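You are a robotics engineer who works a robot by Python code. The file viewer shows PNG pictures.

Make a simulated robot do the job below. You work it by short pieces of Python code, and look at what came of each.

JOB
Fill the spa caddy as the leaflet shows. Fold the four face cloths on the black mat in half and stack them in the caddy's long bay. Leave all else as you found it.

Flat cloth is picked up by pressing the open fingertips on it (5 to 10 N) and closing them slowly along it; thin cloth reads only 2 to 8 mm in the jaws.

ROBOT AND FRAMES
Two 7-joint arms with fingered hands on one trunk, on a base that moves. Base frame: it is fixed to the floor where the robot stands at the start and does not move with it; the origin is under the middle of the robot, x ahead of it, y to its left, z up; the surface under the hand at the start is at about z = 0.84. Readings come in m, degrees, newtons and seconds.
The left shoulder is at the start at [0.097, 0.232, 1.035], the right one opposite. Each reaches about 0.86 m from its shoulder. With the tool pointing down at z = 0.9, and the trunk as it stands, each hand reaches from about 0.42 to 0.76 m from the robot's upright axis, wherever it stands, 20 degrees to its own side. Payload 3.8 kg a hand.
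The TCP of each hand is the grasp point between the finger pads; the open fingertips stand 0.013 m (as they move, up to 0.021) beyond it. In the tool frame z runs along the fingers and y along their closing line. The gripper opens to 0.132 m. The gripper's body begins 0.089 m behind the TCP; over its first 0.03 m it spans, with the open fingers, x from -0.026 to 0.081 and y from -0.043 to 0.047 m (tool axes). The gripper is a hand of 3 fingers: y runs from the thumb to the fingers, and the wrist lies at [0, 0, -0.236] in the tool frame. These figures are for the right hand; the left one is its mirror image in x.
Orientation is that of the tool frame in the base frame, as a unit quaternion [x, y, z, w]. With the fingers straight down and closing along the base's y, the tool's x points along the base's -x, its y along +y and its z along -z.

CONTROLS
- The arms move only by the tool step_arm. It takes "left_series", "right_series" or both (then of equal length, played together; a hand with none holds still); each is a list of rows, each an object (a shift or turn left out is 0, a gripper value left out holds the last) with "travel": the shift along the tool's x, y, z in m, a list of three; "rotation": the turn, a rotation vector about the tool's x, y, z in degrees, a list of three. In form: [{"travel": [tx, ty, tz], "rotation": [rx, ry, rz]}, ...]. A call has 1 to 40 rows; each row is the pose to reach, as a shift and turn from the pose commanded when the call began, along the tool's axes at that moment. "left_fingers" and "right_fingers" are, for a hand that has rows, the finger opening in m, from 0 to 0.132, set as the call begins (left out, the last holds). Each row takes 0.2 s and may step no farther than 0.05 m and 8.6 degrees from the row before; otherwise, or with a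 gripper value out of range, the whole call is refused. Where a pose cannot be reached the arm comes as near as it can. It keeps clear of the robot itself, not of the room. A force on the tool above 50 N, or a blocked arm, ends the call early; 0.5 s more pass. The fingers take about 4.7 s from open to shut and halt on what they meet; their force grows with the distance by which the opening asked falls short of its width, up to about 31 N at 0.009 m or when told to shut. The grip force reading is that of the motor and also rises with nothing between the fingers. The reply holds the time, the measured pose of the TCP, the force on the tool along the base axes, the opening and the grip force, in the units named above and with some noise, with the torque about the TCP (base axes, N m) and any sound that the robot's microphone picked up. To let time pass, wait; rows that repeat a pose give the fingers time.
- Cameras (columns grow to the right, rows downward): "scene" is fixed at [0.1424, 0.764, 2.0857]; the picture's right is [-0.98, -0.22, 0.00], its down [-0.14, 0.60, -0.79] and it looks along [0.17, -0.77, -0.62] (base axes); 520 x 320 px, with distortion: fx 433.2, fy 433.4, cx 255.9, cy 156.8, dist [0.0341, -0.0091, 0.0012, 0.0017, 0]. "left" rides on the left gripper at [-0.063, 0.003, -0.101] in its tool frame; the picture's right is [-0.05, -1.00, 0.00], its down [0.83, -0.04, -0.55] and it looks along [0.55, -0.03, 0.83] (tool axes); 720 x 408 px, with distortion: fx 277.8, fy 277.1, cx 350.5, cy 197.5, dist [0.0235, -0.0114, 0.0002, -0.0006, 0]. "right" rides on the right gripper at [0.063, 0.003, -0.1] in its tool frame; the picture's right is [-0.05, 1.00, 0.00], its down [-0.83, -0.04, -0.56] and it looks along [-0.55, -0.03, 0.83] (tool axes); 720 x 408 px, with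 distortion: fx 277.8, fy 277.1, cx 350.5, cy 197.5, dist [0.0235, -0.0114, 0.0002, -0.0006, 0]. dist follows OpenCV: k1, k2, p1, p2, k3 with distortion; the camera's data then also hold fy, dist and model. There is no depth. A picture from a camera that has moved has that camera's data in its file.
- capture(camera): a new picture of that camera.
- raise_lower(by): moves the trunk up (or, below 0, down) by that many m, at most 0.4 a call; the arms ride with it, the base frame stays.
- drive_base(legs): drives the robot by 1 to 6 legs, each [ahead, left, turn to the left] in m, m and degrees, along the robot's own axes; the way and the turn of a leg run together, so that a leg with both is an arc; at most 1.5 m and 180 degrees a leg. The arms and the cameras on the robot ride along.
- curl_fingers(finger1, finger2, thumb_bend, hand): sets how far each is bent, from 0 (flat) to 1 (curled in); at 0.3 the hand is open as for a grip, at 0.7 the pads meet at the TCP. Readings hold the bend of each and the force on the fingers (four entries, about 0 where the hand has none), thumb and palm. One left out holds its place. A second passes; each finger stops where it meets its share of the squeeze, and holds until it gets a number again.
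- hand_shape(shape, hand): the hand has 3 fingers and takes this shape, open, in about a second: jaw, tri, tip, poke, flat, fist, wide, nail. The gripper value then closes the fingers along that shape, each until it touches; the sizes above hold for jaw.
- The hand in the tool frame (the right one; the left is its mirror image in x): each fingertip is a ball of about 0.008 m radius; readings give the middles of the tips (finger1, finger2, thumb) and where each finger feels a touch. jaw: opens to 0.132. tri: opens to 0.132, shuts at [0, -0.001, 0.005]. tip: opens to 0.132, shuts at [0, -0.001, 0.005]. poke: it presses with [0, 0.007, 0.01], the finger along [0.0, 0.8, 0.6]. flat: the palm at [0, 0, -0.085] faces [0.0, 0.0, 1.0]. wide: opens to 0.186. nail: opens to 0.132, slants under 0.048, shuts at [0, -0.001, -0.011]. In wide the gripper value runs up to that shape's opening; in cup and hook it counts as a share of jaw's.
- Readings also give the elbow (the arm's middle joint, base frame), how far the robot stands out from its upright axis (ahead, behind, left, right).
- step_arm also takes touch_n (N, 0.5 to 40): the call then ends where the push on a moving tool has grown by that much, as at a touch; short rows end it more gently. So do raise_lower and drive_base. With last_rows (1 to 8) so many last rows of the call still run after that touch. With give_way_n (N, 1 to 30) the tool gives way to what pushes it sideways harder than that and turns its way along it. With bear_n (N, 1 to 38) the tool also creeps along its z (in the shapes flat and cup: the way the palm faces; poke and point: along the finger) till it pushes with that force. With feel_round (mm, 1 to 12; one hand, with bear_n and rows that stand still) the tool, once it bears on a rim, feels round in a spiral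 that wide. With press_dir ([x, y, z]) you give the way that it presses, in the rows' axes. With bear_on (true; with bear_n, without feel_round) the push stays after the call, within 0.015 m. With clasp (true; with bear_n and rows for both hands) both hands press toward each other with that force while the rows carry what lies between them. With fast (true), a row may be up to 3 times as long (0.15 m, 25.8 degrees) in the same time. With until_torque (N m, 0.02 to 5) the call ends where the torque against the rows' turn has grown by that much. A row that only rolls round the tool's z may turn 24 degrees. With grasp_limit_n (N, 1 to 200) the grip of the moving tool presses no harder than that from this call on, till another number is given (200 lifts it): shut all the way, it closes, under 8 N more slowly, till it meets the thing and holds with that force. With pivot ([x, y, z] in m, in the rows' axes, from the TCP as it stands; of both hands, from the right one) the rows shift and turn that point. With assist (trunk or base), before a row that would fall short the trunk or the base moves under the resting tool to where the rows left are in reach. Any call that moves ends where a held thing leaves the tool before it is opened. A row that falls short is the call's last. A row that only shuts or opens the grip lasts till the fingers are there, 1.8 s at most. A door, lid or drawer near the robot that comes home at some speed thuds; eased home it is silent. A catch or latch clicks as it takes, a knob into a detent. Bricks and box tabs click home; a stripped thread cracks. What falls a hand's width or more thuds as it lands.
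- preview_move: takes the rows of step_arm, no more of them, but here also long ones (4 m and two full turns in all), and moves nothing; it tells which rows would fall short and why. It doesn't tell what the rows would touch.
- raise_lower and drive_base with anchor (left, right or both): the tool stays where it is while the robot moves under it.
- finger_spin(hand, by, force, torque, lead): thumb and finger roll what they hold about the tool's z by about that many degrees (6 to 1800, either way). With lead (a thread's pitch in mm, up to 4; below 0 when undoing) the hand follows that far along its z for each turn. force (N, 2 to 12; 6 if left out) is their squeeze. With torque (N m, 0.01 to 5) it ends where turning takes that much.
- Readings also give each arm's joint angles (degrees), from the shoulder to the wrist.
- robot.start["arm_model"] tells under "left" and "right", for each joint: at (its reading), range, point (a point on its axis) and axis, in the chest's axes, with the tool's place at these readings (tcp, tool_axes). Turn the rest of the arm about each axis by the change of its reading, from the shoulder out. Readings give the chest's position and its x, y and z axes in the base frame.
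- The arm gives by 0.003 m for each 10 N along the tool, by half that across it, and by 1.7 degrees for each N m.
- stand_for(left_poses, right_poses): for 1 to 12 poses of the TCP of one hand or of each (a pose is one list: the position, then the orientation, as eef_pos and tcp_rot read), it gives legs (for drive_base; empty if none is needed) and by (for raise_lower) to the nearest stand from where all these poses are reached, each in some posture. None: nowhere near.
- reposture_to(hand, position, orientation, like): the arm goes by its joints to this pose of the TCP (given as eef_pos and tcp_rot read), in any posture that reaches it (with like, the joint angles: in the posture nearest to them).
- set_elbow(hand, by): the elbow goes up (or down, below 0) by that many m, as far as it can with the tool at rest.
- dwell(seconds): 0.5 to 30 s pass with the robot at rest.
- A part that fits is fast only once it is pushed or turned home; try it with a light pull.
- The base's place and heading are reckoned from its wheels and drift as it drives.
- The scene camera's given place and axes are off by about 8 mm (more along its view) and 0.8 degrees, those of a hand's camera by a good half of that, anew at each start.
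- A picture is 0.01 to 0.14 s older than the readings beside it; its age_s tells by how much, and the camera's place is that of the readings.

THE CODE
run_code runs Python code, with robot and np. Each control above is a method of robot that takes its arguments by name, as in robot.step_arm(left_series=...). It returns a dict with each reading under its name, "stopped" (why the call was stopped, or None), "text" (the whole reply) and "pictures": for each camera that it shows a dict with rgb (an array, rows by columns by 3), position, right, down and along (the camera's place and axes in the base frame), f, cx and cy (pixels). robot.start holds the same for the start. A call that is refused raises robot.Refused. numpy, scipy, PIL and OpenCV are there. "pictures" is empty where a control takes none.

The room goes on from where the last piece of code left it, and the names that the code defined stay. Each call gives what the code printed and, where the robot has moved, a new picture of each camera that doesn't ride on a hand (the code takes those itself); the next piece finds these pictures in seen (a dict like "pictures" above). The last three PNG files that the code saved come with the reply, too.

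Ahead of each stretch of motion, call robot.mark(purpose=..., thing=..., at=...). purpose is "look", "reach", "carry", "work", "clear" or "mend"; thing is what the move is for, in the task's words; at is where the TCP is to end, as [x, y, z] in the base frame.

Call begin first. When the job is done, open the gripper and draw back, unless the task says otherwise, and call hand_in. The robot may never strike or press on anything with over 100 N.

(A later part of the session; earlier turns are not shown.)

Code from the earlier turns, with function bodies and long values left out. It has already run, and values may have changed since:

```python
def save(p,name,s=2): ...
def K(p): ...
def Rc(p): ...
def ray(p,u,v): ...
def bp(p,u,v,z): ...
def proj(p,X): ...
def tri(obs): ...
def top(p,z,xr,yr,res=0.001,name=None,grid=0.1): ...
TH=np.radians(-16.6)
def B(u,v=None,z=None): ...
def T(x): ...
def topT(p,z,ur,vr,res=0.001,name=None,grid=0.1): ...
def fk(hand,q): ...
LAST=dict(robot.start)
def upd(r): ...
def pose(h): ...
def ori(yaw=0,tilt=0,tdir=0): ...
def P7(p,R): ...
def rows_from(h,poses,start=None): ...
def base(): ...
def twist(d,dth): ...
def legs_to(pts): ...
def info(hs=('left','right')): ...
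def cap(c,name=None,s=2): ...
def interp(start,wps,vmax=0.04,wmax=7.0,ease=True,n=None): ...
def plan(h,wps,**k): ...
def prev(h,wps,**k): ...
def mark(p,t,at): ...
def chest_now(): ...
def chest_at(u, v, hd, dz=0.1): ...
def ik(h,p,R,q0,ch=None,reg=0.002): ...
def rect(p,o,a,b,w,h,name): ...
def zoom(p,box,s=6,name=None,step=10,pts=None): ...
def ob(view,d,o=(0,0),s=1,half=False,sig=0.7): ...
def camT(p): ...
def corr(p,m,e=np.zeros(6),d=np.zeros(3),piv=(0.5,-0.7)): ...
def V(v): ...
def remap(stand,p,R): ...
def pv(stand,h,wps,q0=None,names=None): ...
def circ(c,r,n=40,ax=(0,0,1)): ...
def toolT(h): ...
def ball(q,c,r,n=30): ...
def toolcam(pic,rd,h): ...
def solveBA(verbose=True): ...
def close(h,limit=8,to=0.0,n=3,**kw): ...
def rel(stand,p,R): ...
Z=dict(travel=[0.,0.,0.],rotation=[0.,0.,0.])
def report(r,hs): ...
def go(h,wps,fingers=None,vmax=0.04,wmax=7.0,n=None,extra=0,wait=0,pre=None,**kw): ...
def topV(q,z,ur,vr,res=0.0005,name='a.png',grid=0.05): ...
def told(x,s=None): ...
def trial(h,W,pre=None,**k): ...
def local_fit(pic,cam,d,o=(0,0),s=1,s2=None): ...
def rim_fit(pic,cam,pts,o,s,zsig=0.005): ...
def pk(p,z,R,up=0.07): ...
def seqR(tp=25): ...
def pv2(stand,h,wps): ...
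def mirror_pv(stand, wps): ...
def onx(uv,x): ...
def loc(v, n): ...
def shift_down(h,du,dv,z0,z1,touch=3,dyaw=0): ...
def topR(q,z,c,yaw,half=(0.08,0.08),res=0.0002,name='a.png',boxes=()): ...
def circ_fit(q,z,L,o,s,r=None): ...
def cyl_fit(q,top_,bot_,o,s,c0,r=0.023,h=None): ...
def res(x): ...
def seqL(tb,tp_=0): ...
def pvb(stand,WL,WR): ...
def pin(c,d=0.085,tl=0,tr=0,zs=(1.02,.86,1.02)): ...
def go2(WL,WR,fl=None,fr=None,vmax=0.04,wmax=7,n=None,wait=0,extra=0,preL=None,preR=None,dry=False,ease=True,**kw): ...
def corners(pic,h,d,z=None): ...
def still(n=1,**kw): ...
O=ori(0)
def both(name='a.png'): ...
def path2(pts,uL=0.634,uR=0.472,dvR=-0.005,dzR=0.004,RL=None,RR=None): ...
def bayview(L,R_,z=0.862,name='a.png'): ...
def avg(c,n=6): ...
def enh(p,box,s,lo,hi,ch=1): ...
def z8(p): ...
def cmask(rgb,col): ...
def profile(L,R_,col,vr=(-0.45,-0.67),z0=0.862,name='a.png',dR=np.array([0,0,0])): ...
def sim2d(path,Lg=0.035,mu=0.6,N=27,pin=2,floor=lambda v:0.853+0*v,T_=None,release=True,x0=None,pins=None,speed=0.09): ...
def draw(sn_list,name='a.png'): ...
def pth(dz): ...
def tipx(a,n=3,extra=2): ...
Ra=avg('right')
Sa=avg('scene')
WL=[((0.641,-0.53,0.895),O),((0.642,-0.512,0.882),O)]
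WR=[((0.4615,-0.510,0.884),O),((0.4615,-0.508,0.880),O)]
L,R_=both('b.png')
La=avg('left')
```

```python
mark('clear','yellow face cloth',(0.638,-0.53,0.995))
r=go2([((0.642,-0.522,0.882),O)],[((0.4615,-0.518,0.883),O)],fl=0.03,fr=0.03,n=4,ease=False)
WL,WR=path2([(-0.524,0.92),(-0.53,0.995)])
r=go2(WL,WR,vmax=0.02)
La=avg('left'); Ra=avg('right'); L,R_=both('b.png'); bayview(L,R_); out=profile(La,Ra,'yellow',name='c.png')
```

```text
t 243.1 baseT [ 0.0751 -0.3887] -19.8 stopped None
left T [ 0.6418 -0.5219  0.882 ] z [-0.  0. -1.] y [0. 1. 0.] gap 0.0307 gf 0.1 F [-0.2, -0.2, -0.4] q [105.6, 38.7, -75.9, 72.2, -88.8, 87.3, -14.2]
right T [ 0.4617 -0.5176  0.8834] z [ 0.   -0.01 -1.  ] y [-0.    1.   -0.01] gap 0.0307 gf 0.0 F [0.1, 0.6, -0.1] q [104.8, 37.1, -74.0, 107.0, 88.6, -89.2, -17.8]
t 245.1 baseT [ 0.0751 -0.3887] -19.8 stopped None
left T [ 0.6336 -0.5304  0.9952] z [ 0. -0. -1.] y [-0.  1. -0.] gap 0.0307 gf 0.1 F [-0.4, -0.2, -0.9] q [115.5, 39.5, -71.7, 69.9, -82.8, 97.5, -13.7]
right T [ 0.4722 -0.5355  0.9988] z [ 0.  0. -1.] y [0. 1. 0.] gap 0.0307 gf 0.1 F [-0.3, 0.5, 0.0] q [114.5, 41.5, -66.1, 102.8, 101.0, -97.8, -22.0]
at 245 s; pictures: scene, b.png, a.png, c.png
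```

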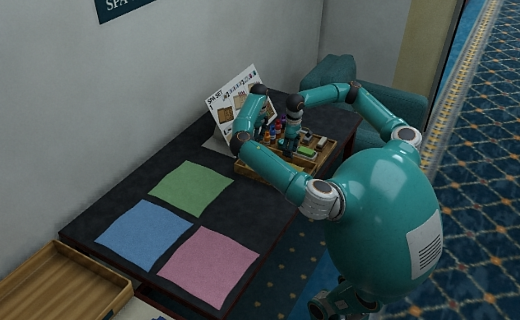

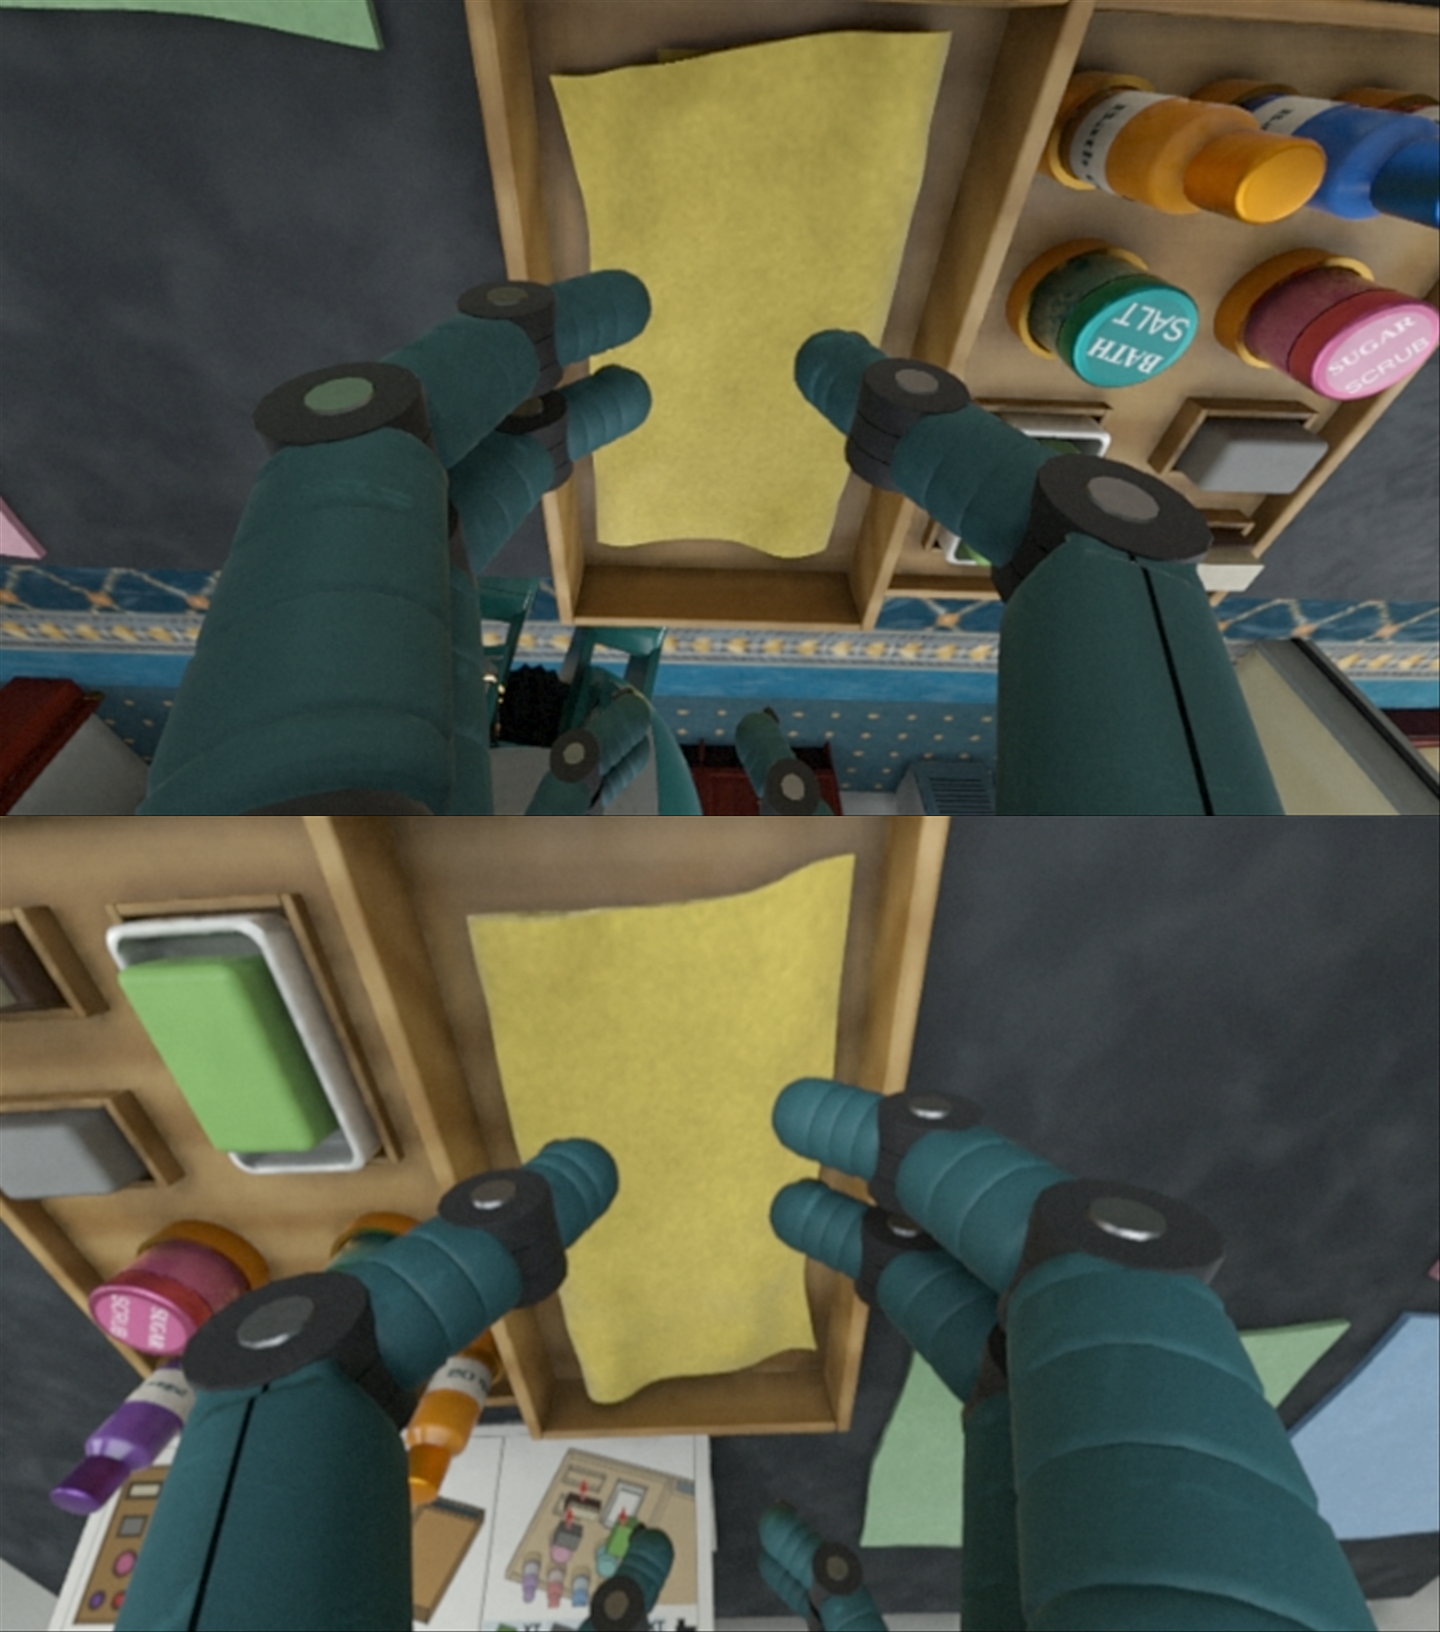

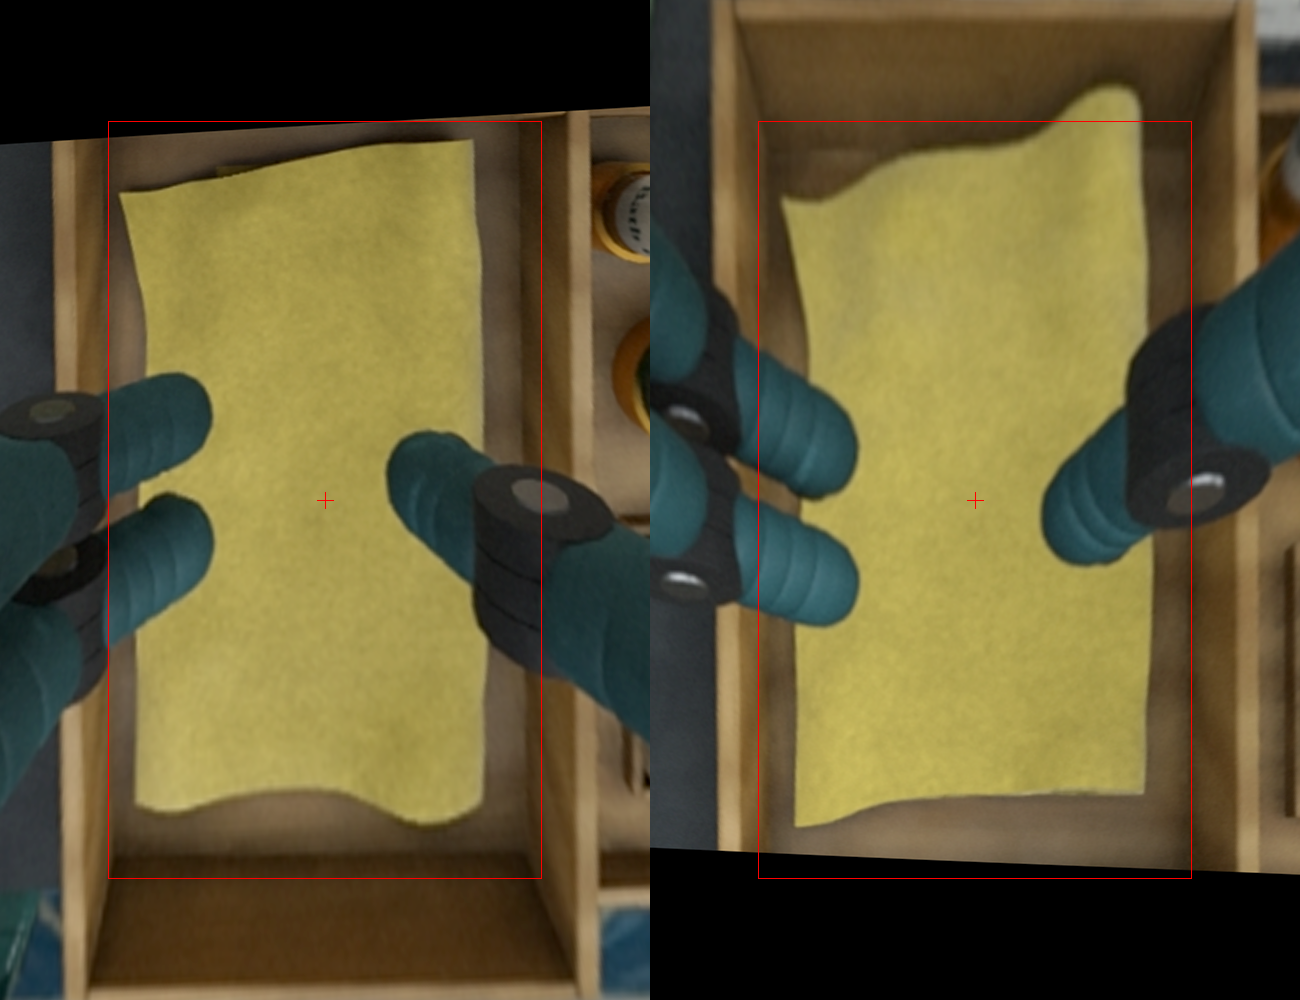

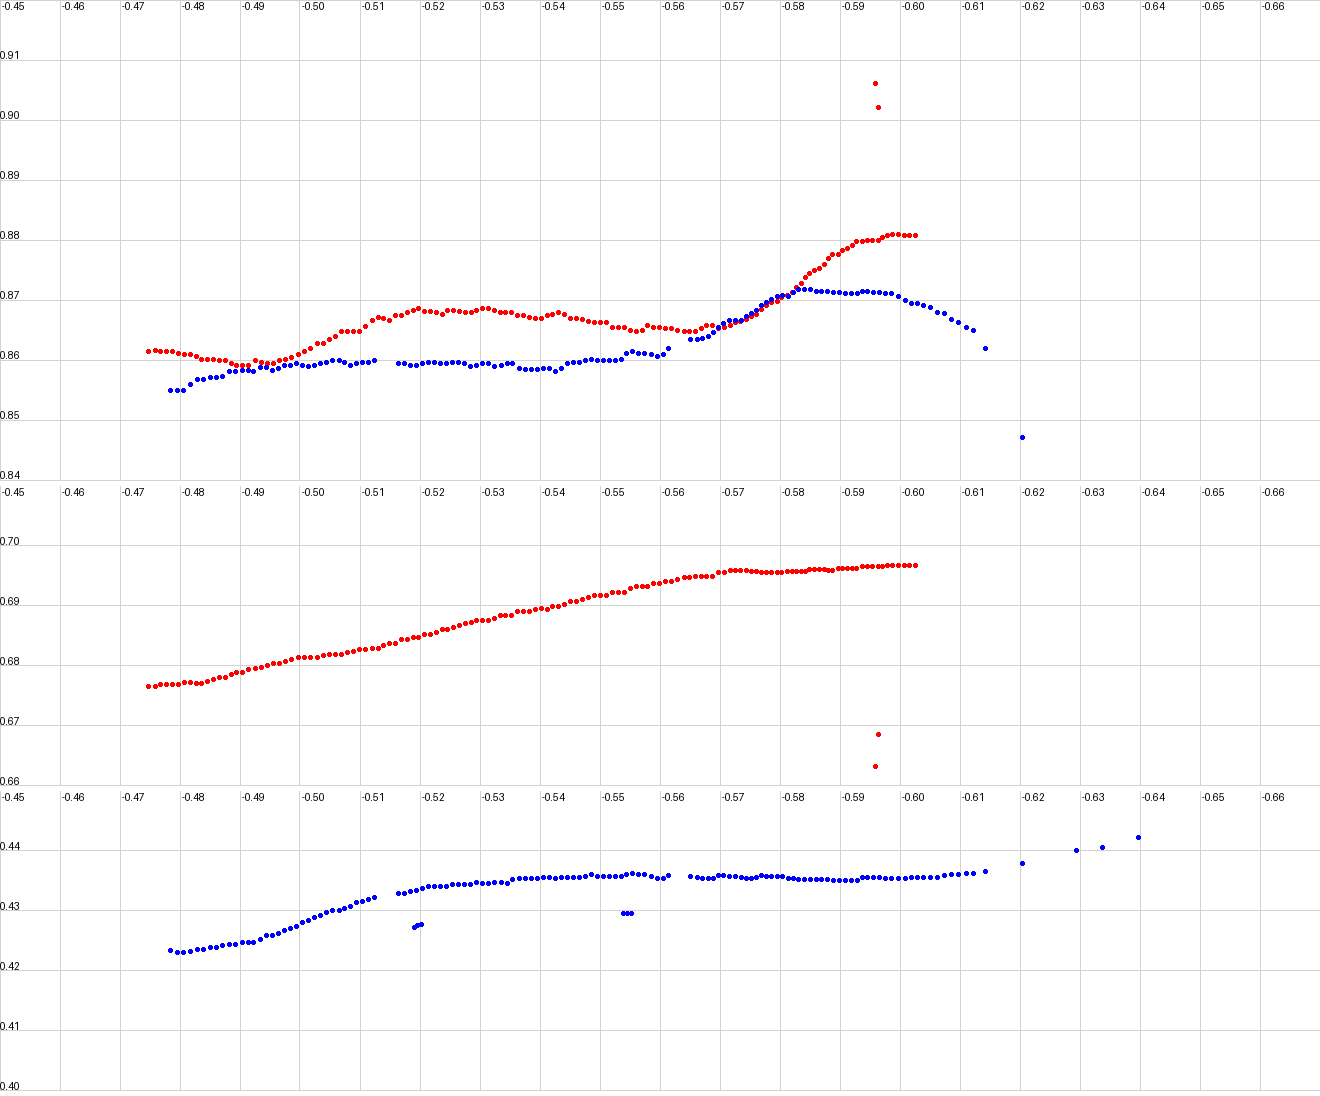

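```python
p,h=base(); st=(*T([p[0],p[1],0])[:2],h-np.degrees(TH))
for yl in (90,-90):
  for yr in (90,-90):
    WL=[((0.64,-0.51,0.97),ori(yl/2)),((0.648,-0.487,0.93),ori(yl)),((0.648,-0.487,0.866),ori(yl)),((0.648,-0.53,0.92),ori(yl)),((0.648,-0.52,0.875),ori(yl))]
    WR=[((0.465,-0.51,0.97),ori(yr/2)),((0.458,-0.49,0.93),ori(yr)),((0.458,-0.49,0.87),ori(yr)),((0.458,-0.53,0.92),ori(yr)),((0.458,-0.52,0.875),ori(yr))]
    print(yl,yr,pvb(st,WL,WR))
print(LAST["left joints allow a turn about the tool's z of"],LAST["right joints allow a turn about the tool's z of"])
for h in ['left','right']: print([j['range'] for j in robot.start['arm_model'][h]['joints']] if 'joints' in robot.start['arm_model'][h] else robot.start['arm_model'][h])
zoom(z8(La),(260,5,490,75),6,name='a.png')
```

```text
90 90 every row is in reach
90 -90 every row is in reach
-90 90 every row is in reach
-90 -90 every row is in reach
[150.0, -190.0] [200.0, -150.0]
{'at': [148.38, 39.23, -71.76, 98.83, -58.67, 97.14, 6.22], 'range': [[-66.0, 170.0], [-23.0, 147.0], [-147.0, 147.0], [2.0, 144.0], [-164.0, 164.0], [-115.0, 115.0], [-172.0, 172.0]], 'point': [[0.02, 0.1739, 0.0], [0.0307, 0.2317, 0.0361], [0.0777, 0.2439, 0.1197], [0.185, 0.2432, 0.3205], [0.1842, 0.1484, 0.3515], [0.1532, -0.0513, 0.362], [0.1816, -0.0512, 0.3148]], 'axis': [[0.0, -0.9553, -0.2955], [-0.8516, -0.1549, 0.5008], [-0.4859, -0.1253, -0.865], [0.8704, -0.1596, -0.4658], [0.1533, 0.9868, -0.0516], [0.8523, -0.1056, 0.5123], [-0.5153, -0.0011, 0.857]], 'slides': [False, False, False, False, False, False, False], 'tcp': [0.275, -0.0511, 0.1594], 'tool_axes': [[-0.857, -0.0027, -0.5153], [-0.0029, 1.0, -0.0005], [0.5153, 0.0011, -0.857]]}
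{'at': [-53.29, 101.44, 113.0, 97.24, 109.34, -115.0, -71.65], 'range': [[-66.0, 170.0], [-23.0, 147.0], [-147.0, 147.0], [2.0, 144.0], [-164.0, 164.0], [-115.0, 115.0], [-172.0, 172.0]], 'point': [[0.02, -0.1739, 0.0], [0.0037, -0.2405, 0.0078], [-0.0041, -0.3341, 0.0307], [-0.0074, -0.5477, 0.1093], [0.0403, -0.5482, 0.1969], [0.1429, -0.4901, 0.3614], [0.1719, -0.4901, 0.3147]], 'axis': [[0.0, -0.9553, 0.2955], [-0.5978, 0.2369, 0.7658], [-0.0803, -0.9682, 0.2368], [-0.8619, 0.1868, 0.4714], [0.5067, 0.287, 0.8129], [0.2698, -0.9484, 0.1667], [0.5279, 0.0009, -0.8493]], 'slides': [False, False, False, False, False, False, False], 'tcp': [0.2677, -0.4899, 0.1606], 'tool_axes': [[-0.8493, -0.0025, -0.5279], [-0.0026, 1.0, -0.0005], [0.5279, 0.0009, -0.8493]]}
at 245 s; pictures: scene, a.png
```

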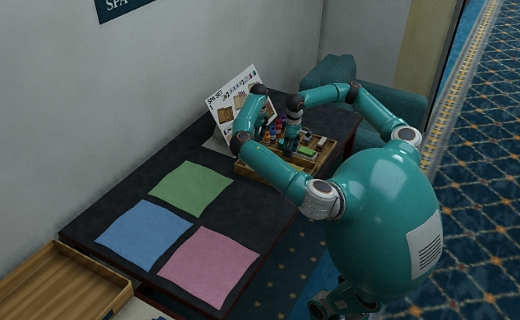

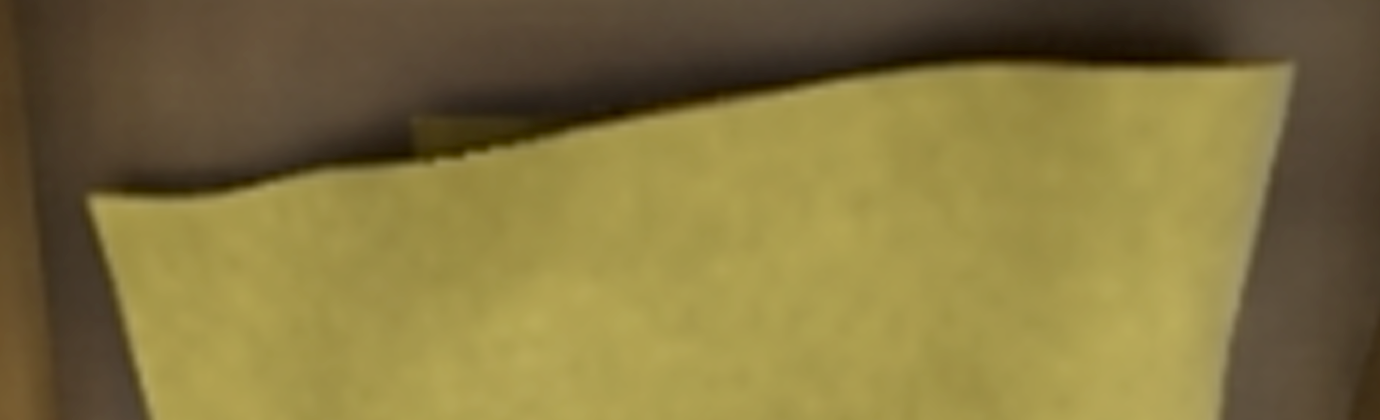

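```python
OY=ori(90)
mark('mend','yellow face cloth',(0.645,-0.487,0.866))
r=go('left',[((0.645,-0.492,0.93),ori(80)),((0.645,-0.487,0.905),OY)],vmax=0.012)
L,R_=both('b.png'); bayview(L,R_,z=0.891,name='a.png'); bayview(L,R_,z=0.86,name='c.png')
```

```text
t 248.7 baseT [ 0.0751 -0.3887] -19.8 stopped None
left T [ 0.6451 -0.486   0.9049] z [ 0.    0.01 -1.  ] y [-1. -0. -0.] gap 0.0307 gf 0.0 F [-0.5, -0.1, -0.3] q [107.6, 45.9, -77.5, 78.7, -85.5, 87.6, 76.0]
at 249 s; pictures: scene, b.png, a.png, c.png
```

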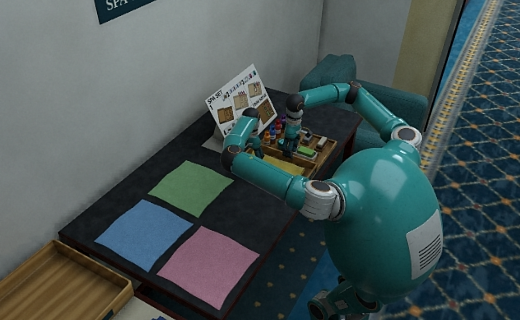

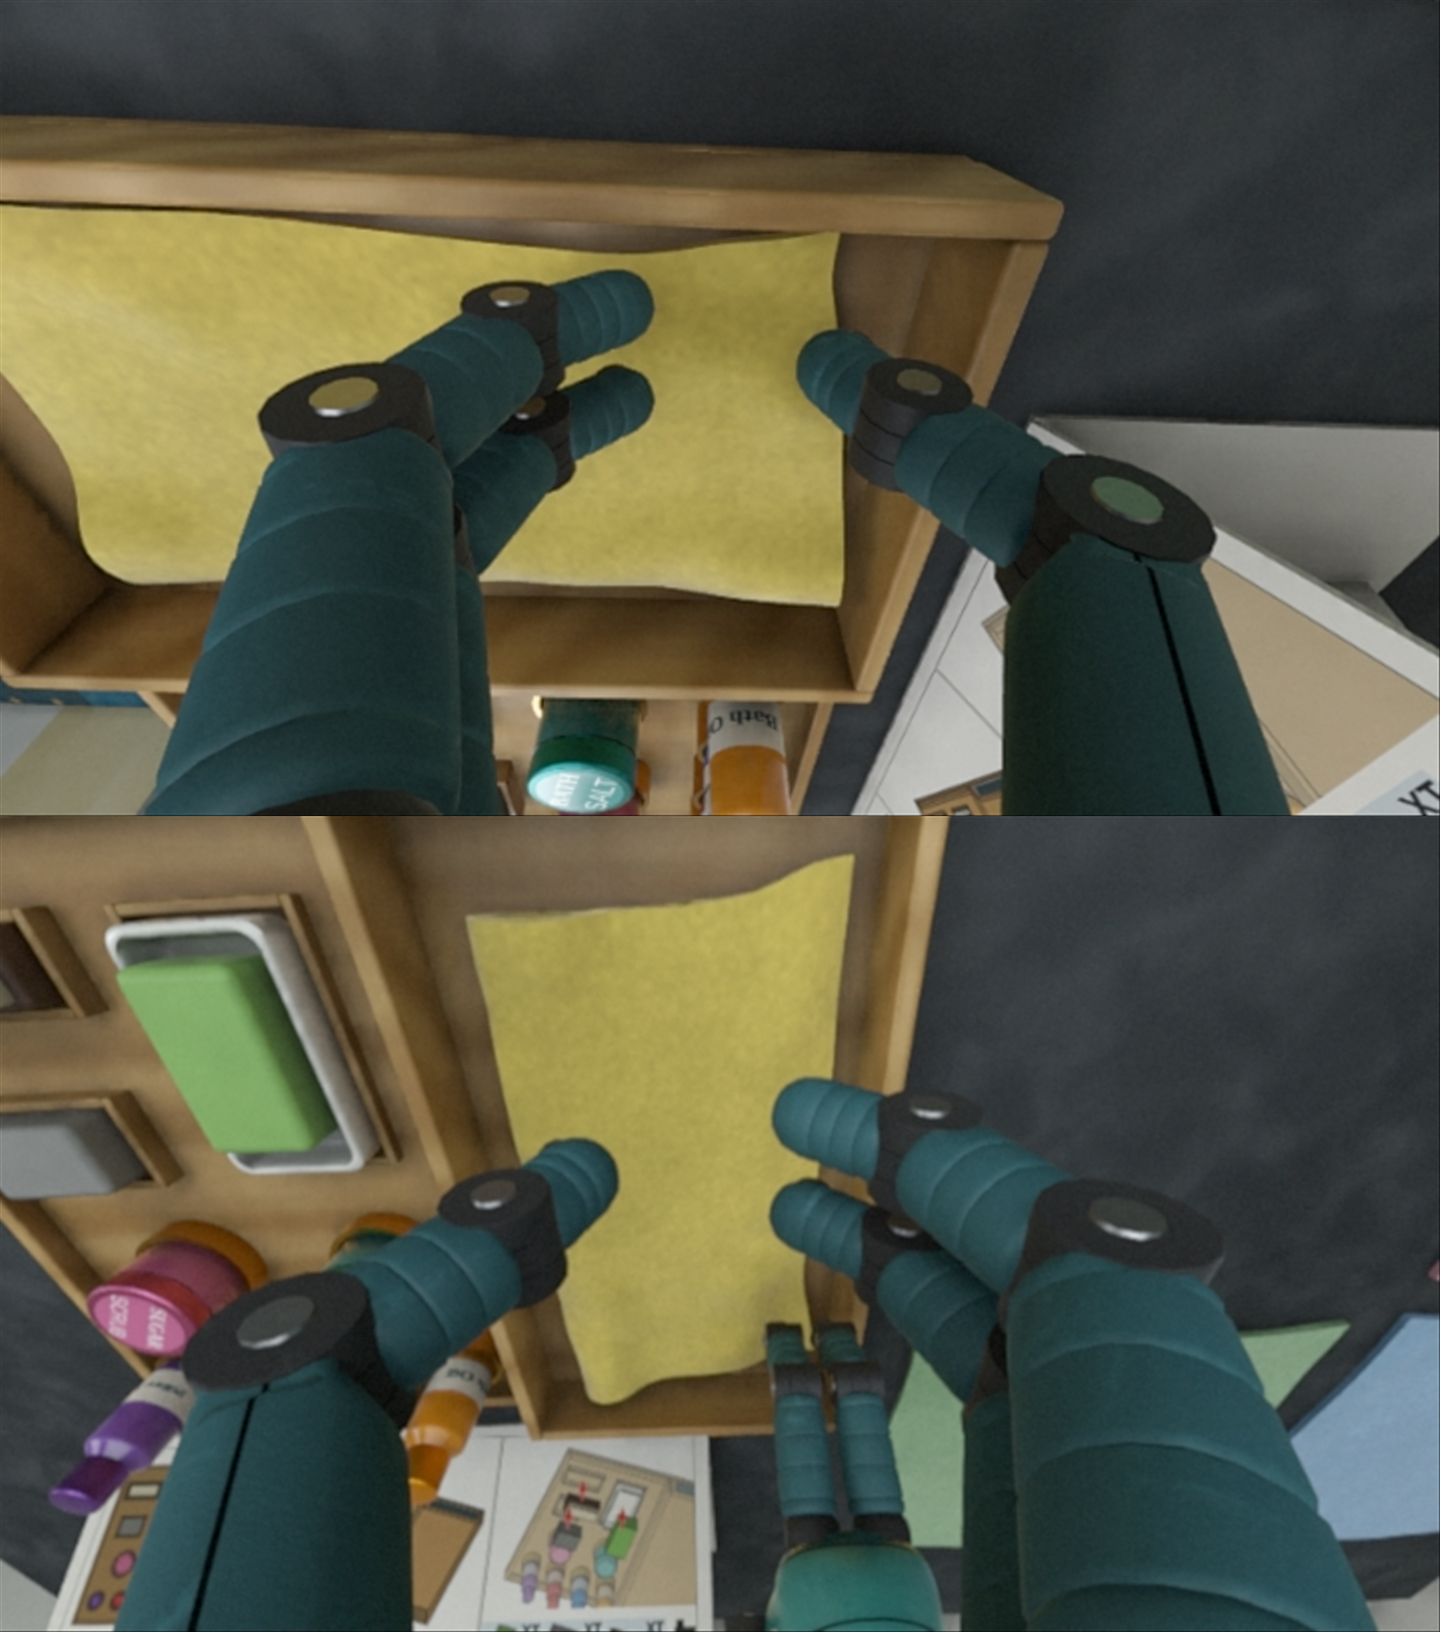

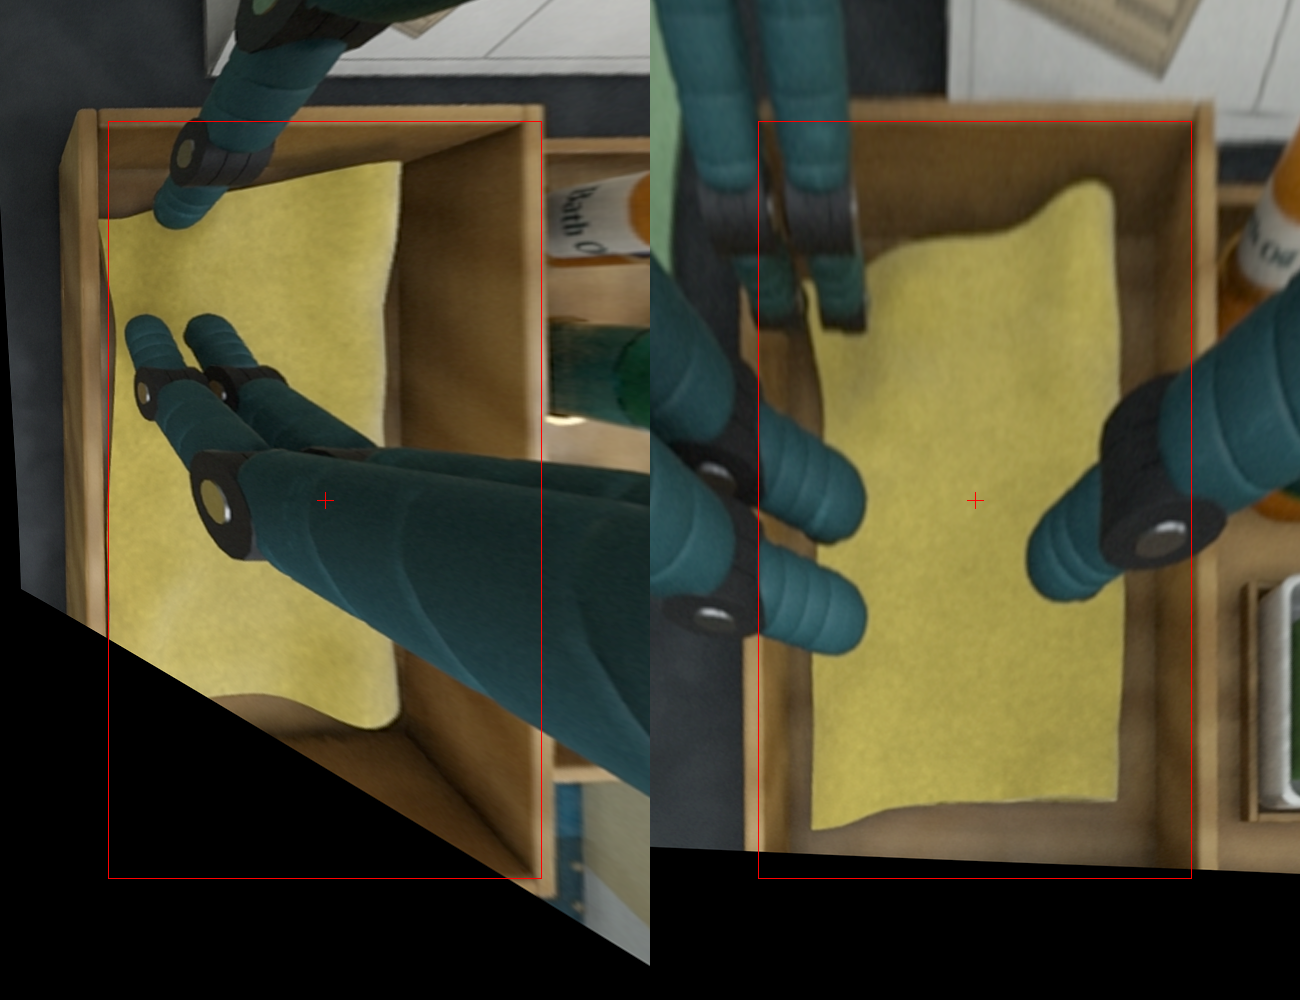

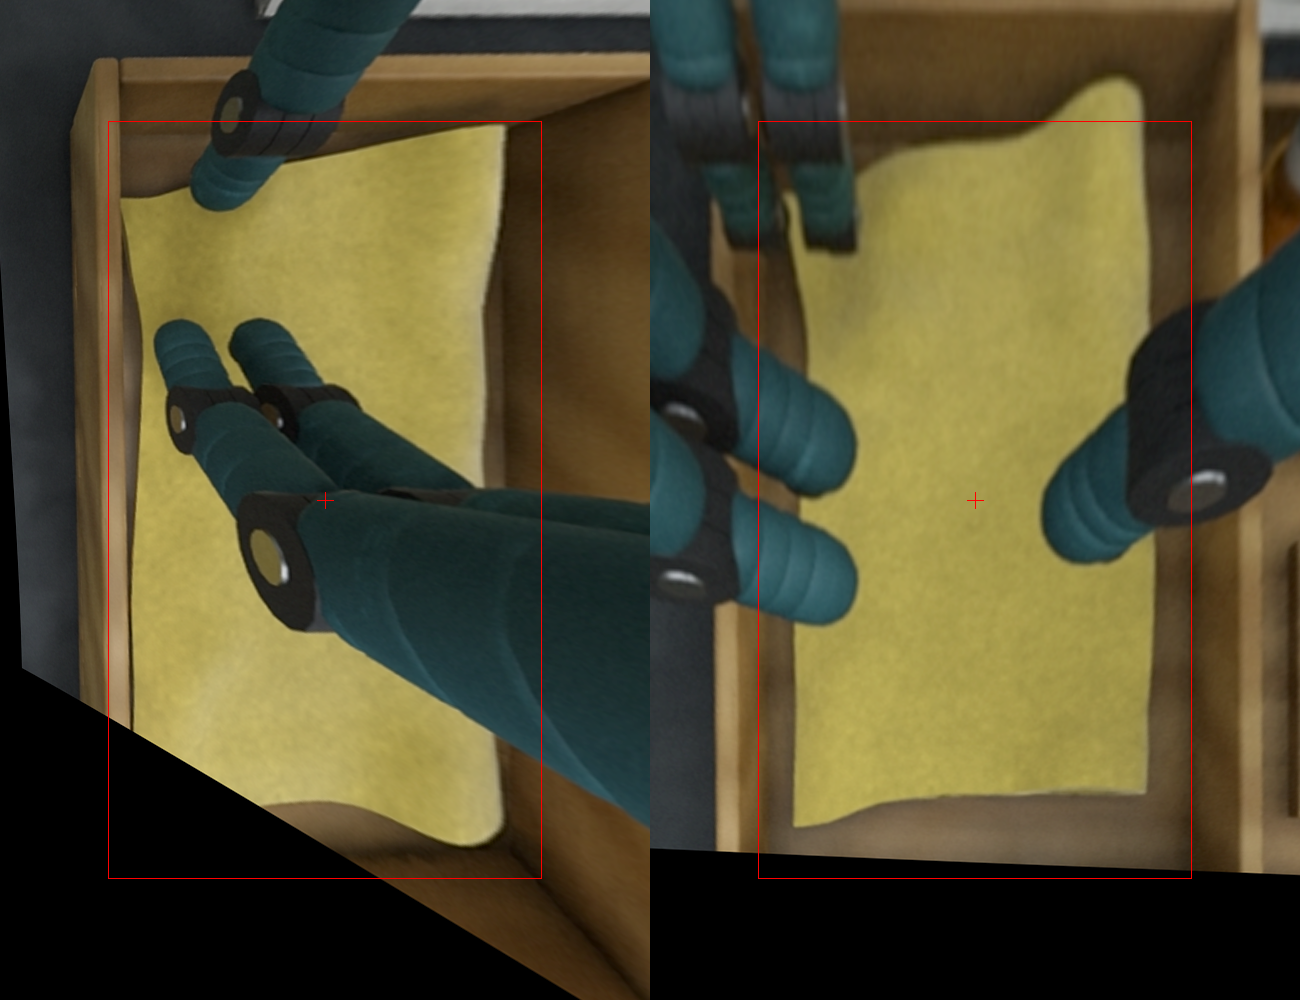

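```python
r=go('left',[((0.645,-0.4865,0.875),OY)],vmax=0.01,touch_n=4)
if r['stopped'] is None:
    r=upd(robot.step_arm(left_series=[Z]*5,bear_n=6)); report(r,['left']); print(r['left_wrist_torque'],r['left_finger forces'])
    r=upd(robot.step_arm(left_series=[Z]*8,left_fingers=0.0,bear_n=6,grasp_limit_n=20)); report(r,['left']); print(r['left_wrist_torque'],r['left_fingertips'])
    r=go('left',[((0.645,-0.492,0.885),OY),((0.646,-0.505,0.915),OY)],vmax=0.012)
L,R_=both('b.png')
```

```text
t 250.4 baseT [ 0.0751 -0.3887] -19.8 stopped None
left T [ 0.6448 -0.487   0.8753] z [-0.   -0.01 -1.  ] y [-1. -0.  0.] gap 0.0307 gf 0.0 F [-0.4, 0.2, -0.4] q [104.9, 45.3, -78.2, 78.8, -87.2, 84.5, 76.1]
t 251.6 baseT [ 0.0751 -0.3887] -19.8 stopped None
left T [ 0.6443 -0.4872  0.8681] z [-0.   -0.01 -1.  ] y [-1. -0.  0.] gap 0.0313 gf 0.1 F [-0.5, 0.8, 6.3] q [104.2, 45.0, -78.4, 78.6, -87.6, 83.8, 75.9]
[0.03, 0.06, -0.02] [0.1, 0.1, 0.0, 0.0, 0.0, 0.0]
t 255.4 baseT [ 0.0751 -0.3887] -19.8 stopped None
left T [ 0.6448 -0.4878  0.8684] z [ 0.   -0.01 -1.  ] y [-1. -0. -0.] gap 0.0 gf 19.8 F [-0.3, 1.0, 6.1] q [104.3, 44.9, -78.4, 78.6, -87.7, 83.8, 76.0]
[0.01, -0.05, -0.02] [[-0.0123, 0.0067, 0.0064], [0.0126, 0.0082, 0.0048], [-0.0002, -0.0065, 0.0039]]
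t 257.1 baseT [ 0.0751 -0.3887] -19.8 stopped None
left T [ 0.6463 -0.5045  0.9123] z [-0.01 -0.   -1.  ] y [-1.   -0.    0.01] gap 0.0 gf 20.0 F [-0.5, 0.2, -0.6] q [108.7, 42.8, -76.8, 74.6, -85.0, 88.5, 75.1]
at 257 s; pictures: scene, b.png
```

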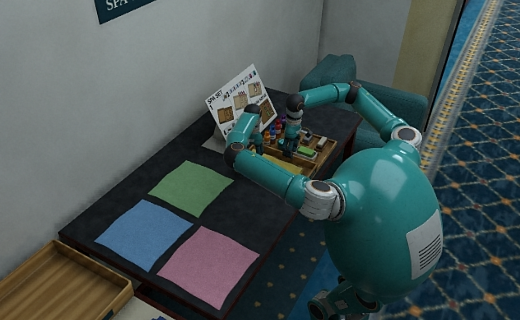

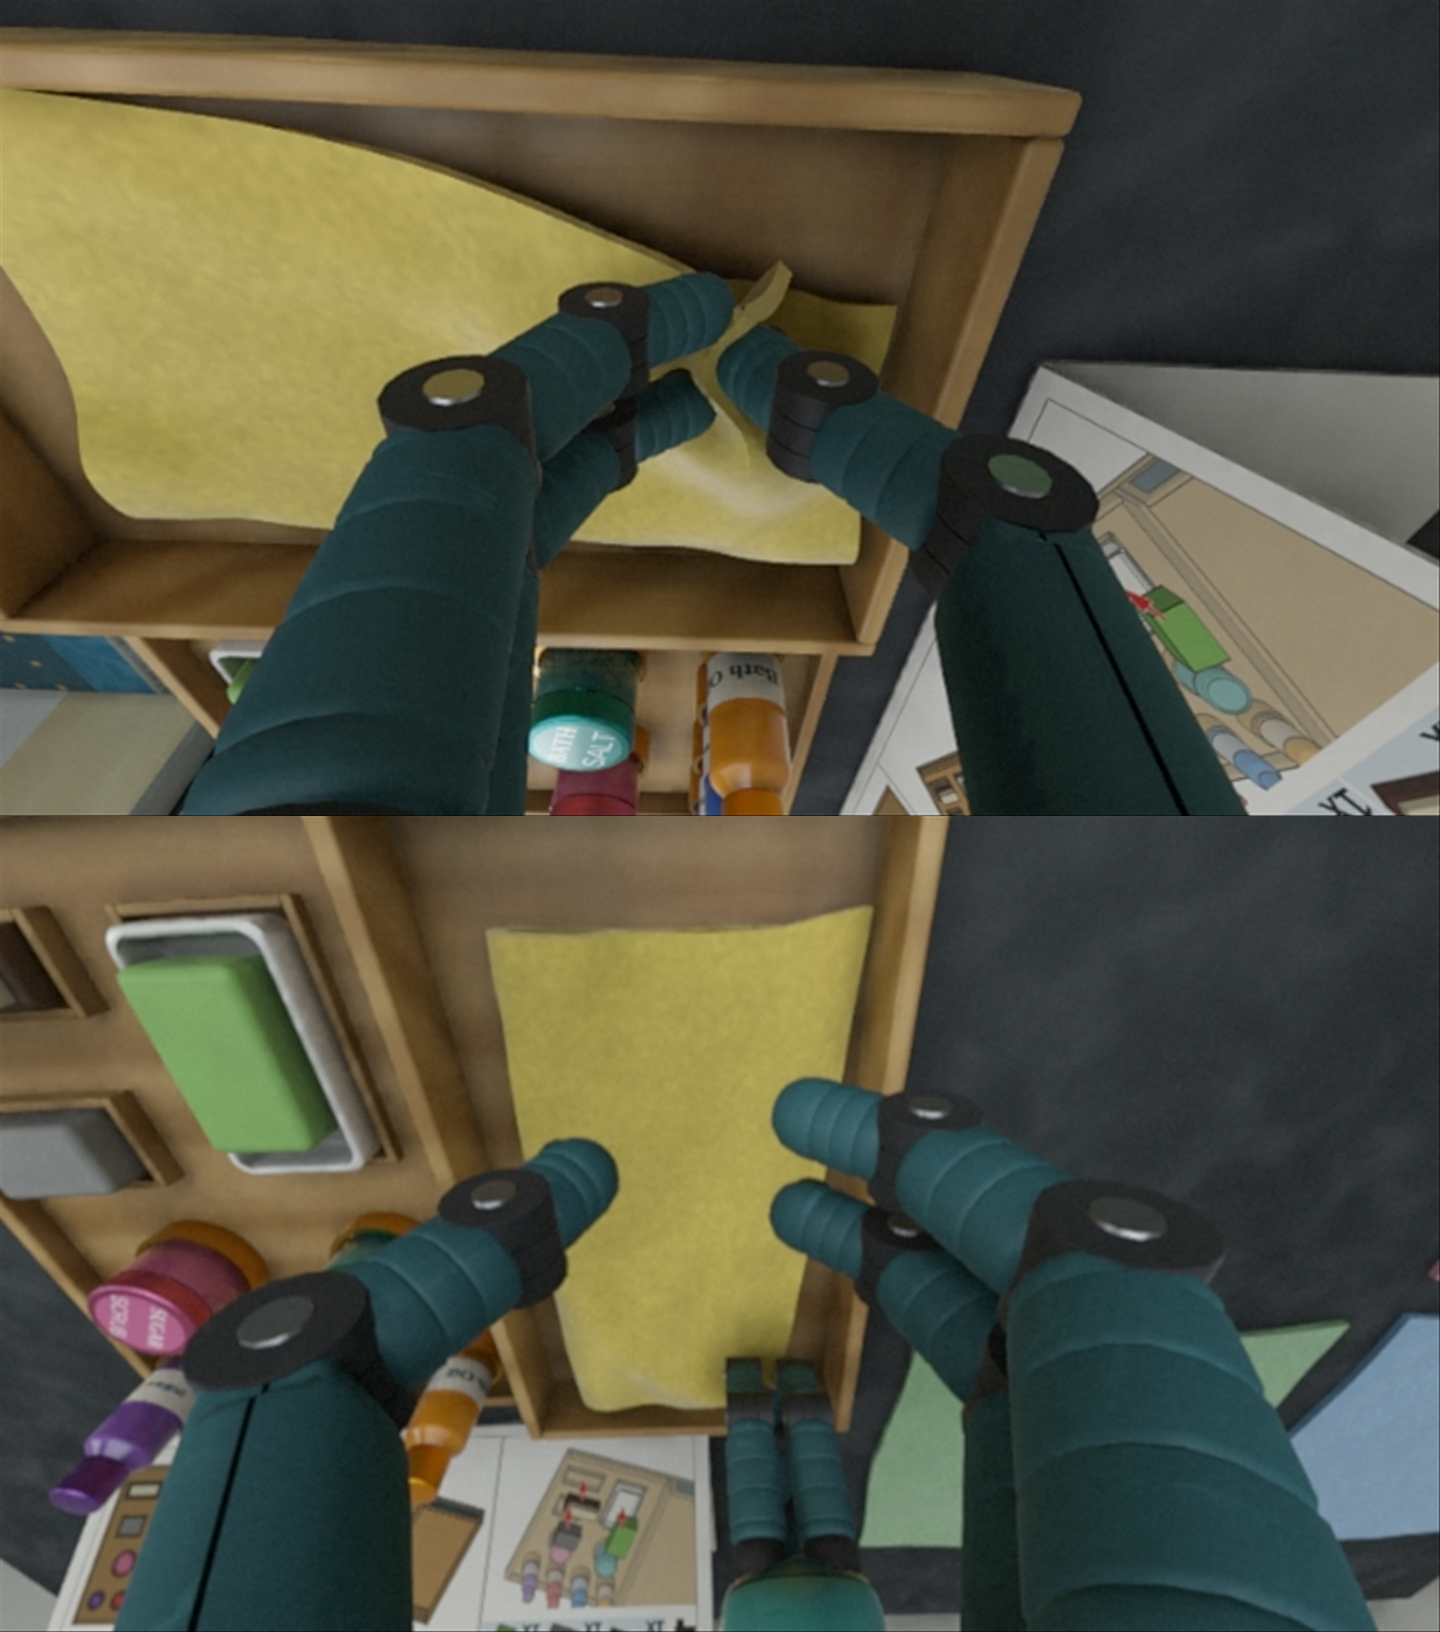

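```python
La=avg('left'); Ra=avg('right')
corners(L,'left',{'botfar':(896,305),'botedge':(750,280)},z=0.857)
for z in (0.895,0.905,0.915,0.925): corners(L,'left',{'topfar':(785,268)},z=z)
corners(L,'left',{'foldfar':(856,562)},z=0.87)
corners(R_,'right',{'topnear':(872,905-816),'foldnear':(487,930-816)},z=0.86)
zoom(z8(La),(300,100,470,290),6,name='a.png'); zoom(z8(Ra),(230,30,450,90),6,name='c.png')
```

```text
left botfar [ 0.6991 -0.512   0.857 ]
left botedge [ 0.6543 -0.5065  0.857 ]
left topfar [ 0.6574 -0.4885  0.895 ]
left topfar [ 0.6557 -0.4848  0.905 ]
left topfar [ 0.654  -0.4812  0.915 ]
left topfar [ 0.6522 -0.4776  0.925 ]
left foldfar [ 0.705  -0.6122  0.87  ]
right topnear [ 0.4391 -0.4698  0.86  ]
right foldnear [ 0.4414 -0.6135  0.86  ]
at 257 s; pictures: a.png, c.png
```

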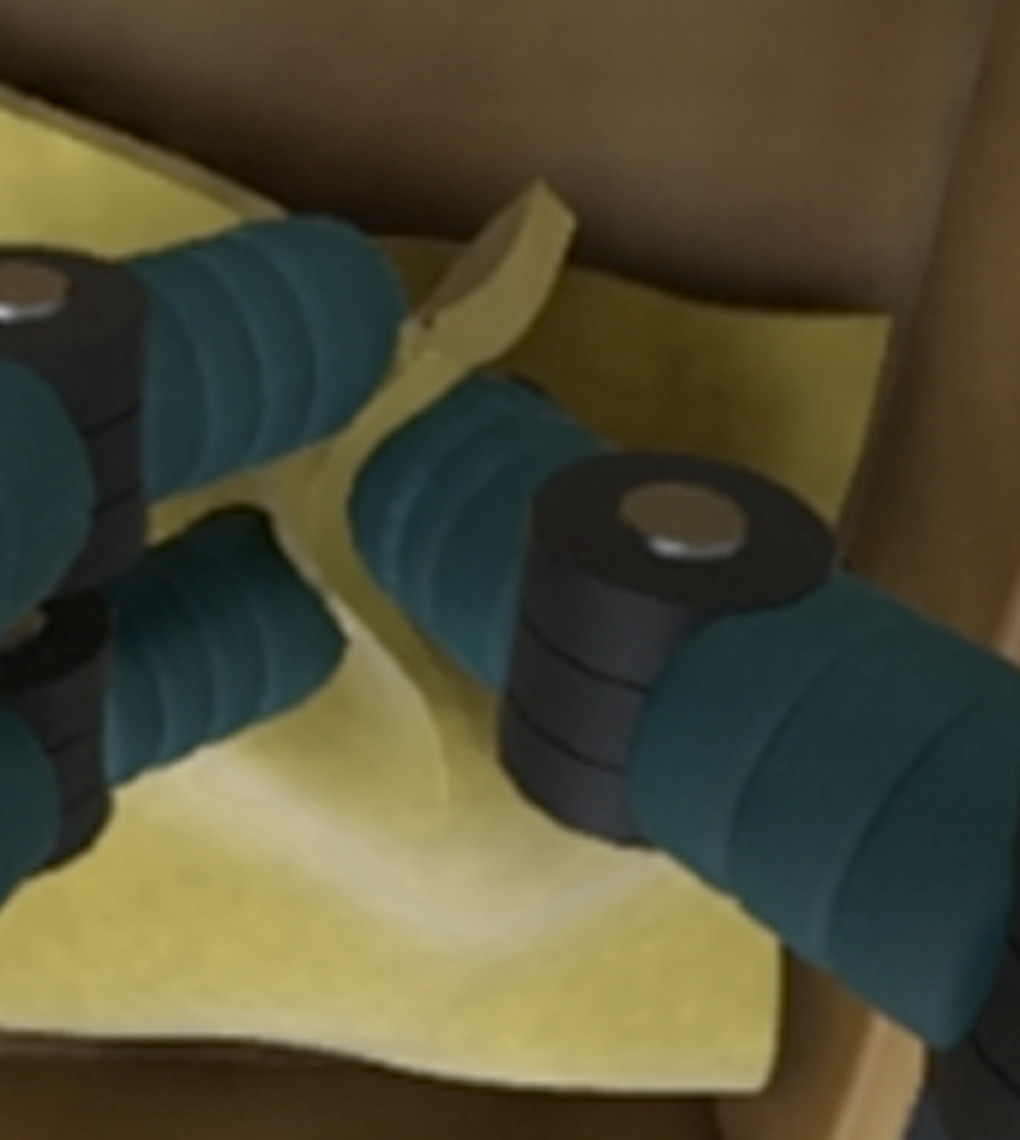

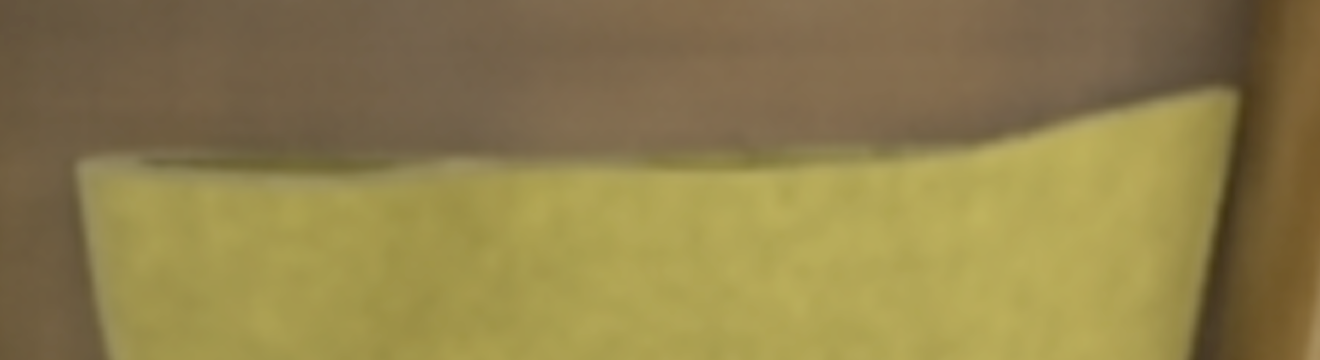

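```python
print(toolT('left')[0], LAST['left_finger_gap'])
assert abs(toolT('left')[0][2]-0.912)<0.004
mark('mend','yellow face cloth',(0.646,-0.523,0.878))
r=go('left',[((0.646,-0.528,0.903),OY),((0.646,-0.523,0.878),OY)],vmax=0.01)
mark('clear','yellow face cloth',(0.634,-0.53,0.995))
r=go('left',[((0.644,-0.524,0.93),ori(80)),((0.634,-0.53,0.995),O)],fingers=0.03,wait=4,pre=[((0.646,-0.523,0.905),OY)],vmax=0.02)
La=avg('left'); Ra=avg('right'); L,R_=both('b.png'); bayview(L,R_); out=profile(La,Ra,'yellow',name='c.png')
```

```text
[ 0.6463 -0.5045  0.9123] 0.0
t 259.0 baseT [ 0.0751 -0.3887] -19.8 stopped None
left T [ 0.6457 -0.5232  0.8782] z [ 0.  0. -1.] y [-1. -0. -0.] gap 0.0 gf 19.7 F [-0.2, -0.4, -0.3] q [106.8, 38.4, -78.3, 70.9, -87.4, 85.8, 75.2]
t 264.5 baseT [ 0.0751 -0.3887] -19.8 stopped None
left T [ 0.6341 -0.5292  0.9951] z [ 0.  0. -1.] y [0. 1. 0.] gap 0.0317 gf 0.2 F [-0.2, -0.1, -0.8] q [115.2, 39.5, -71.4, 69.9, -83.3, 97.7, -13.9]
at 265 s; pictures: scene, b.png, a.png, c.png
```

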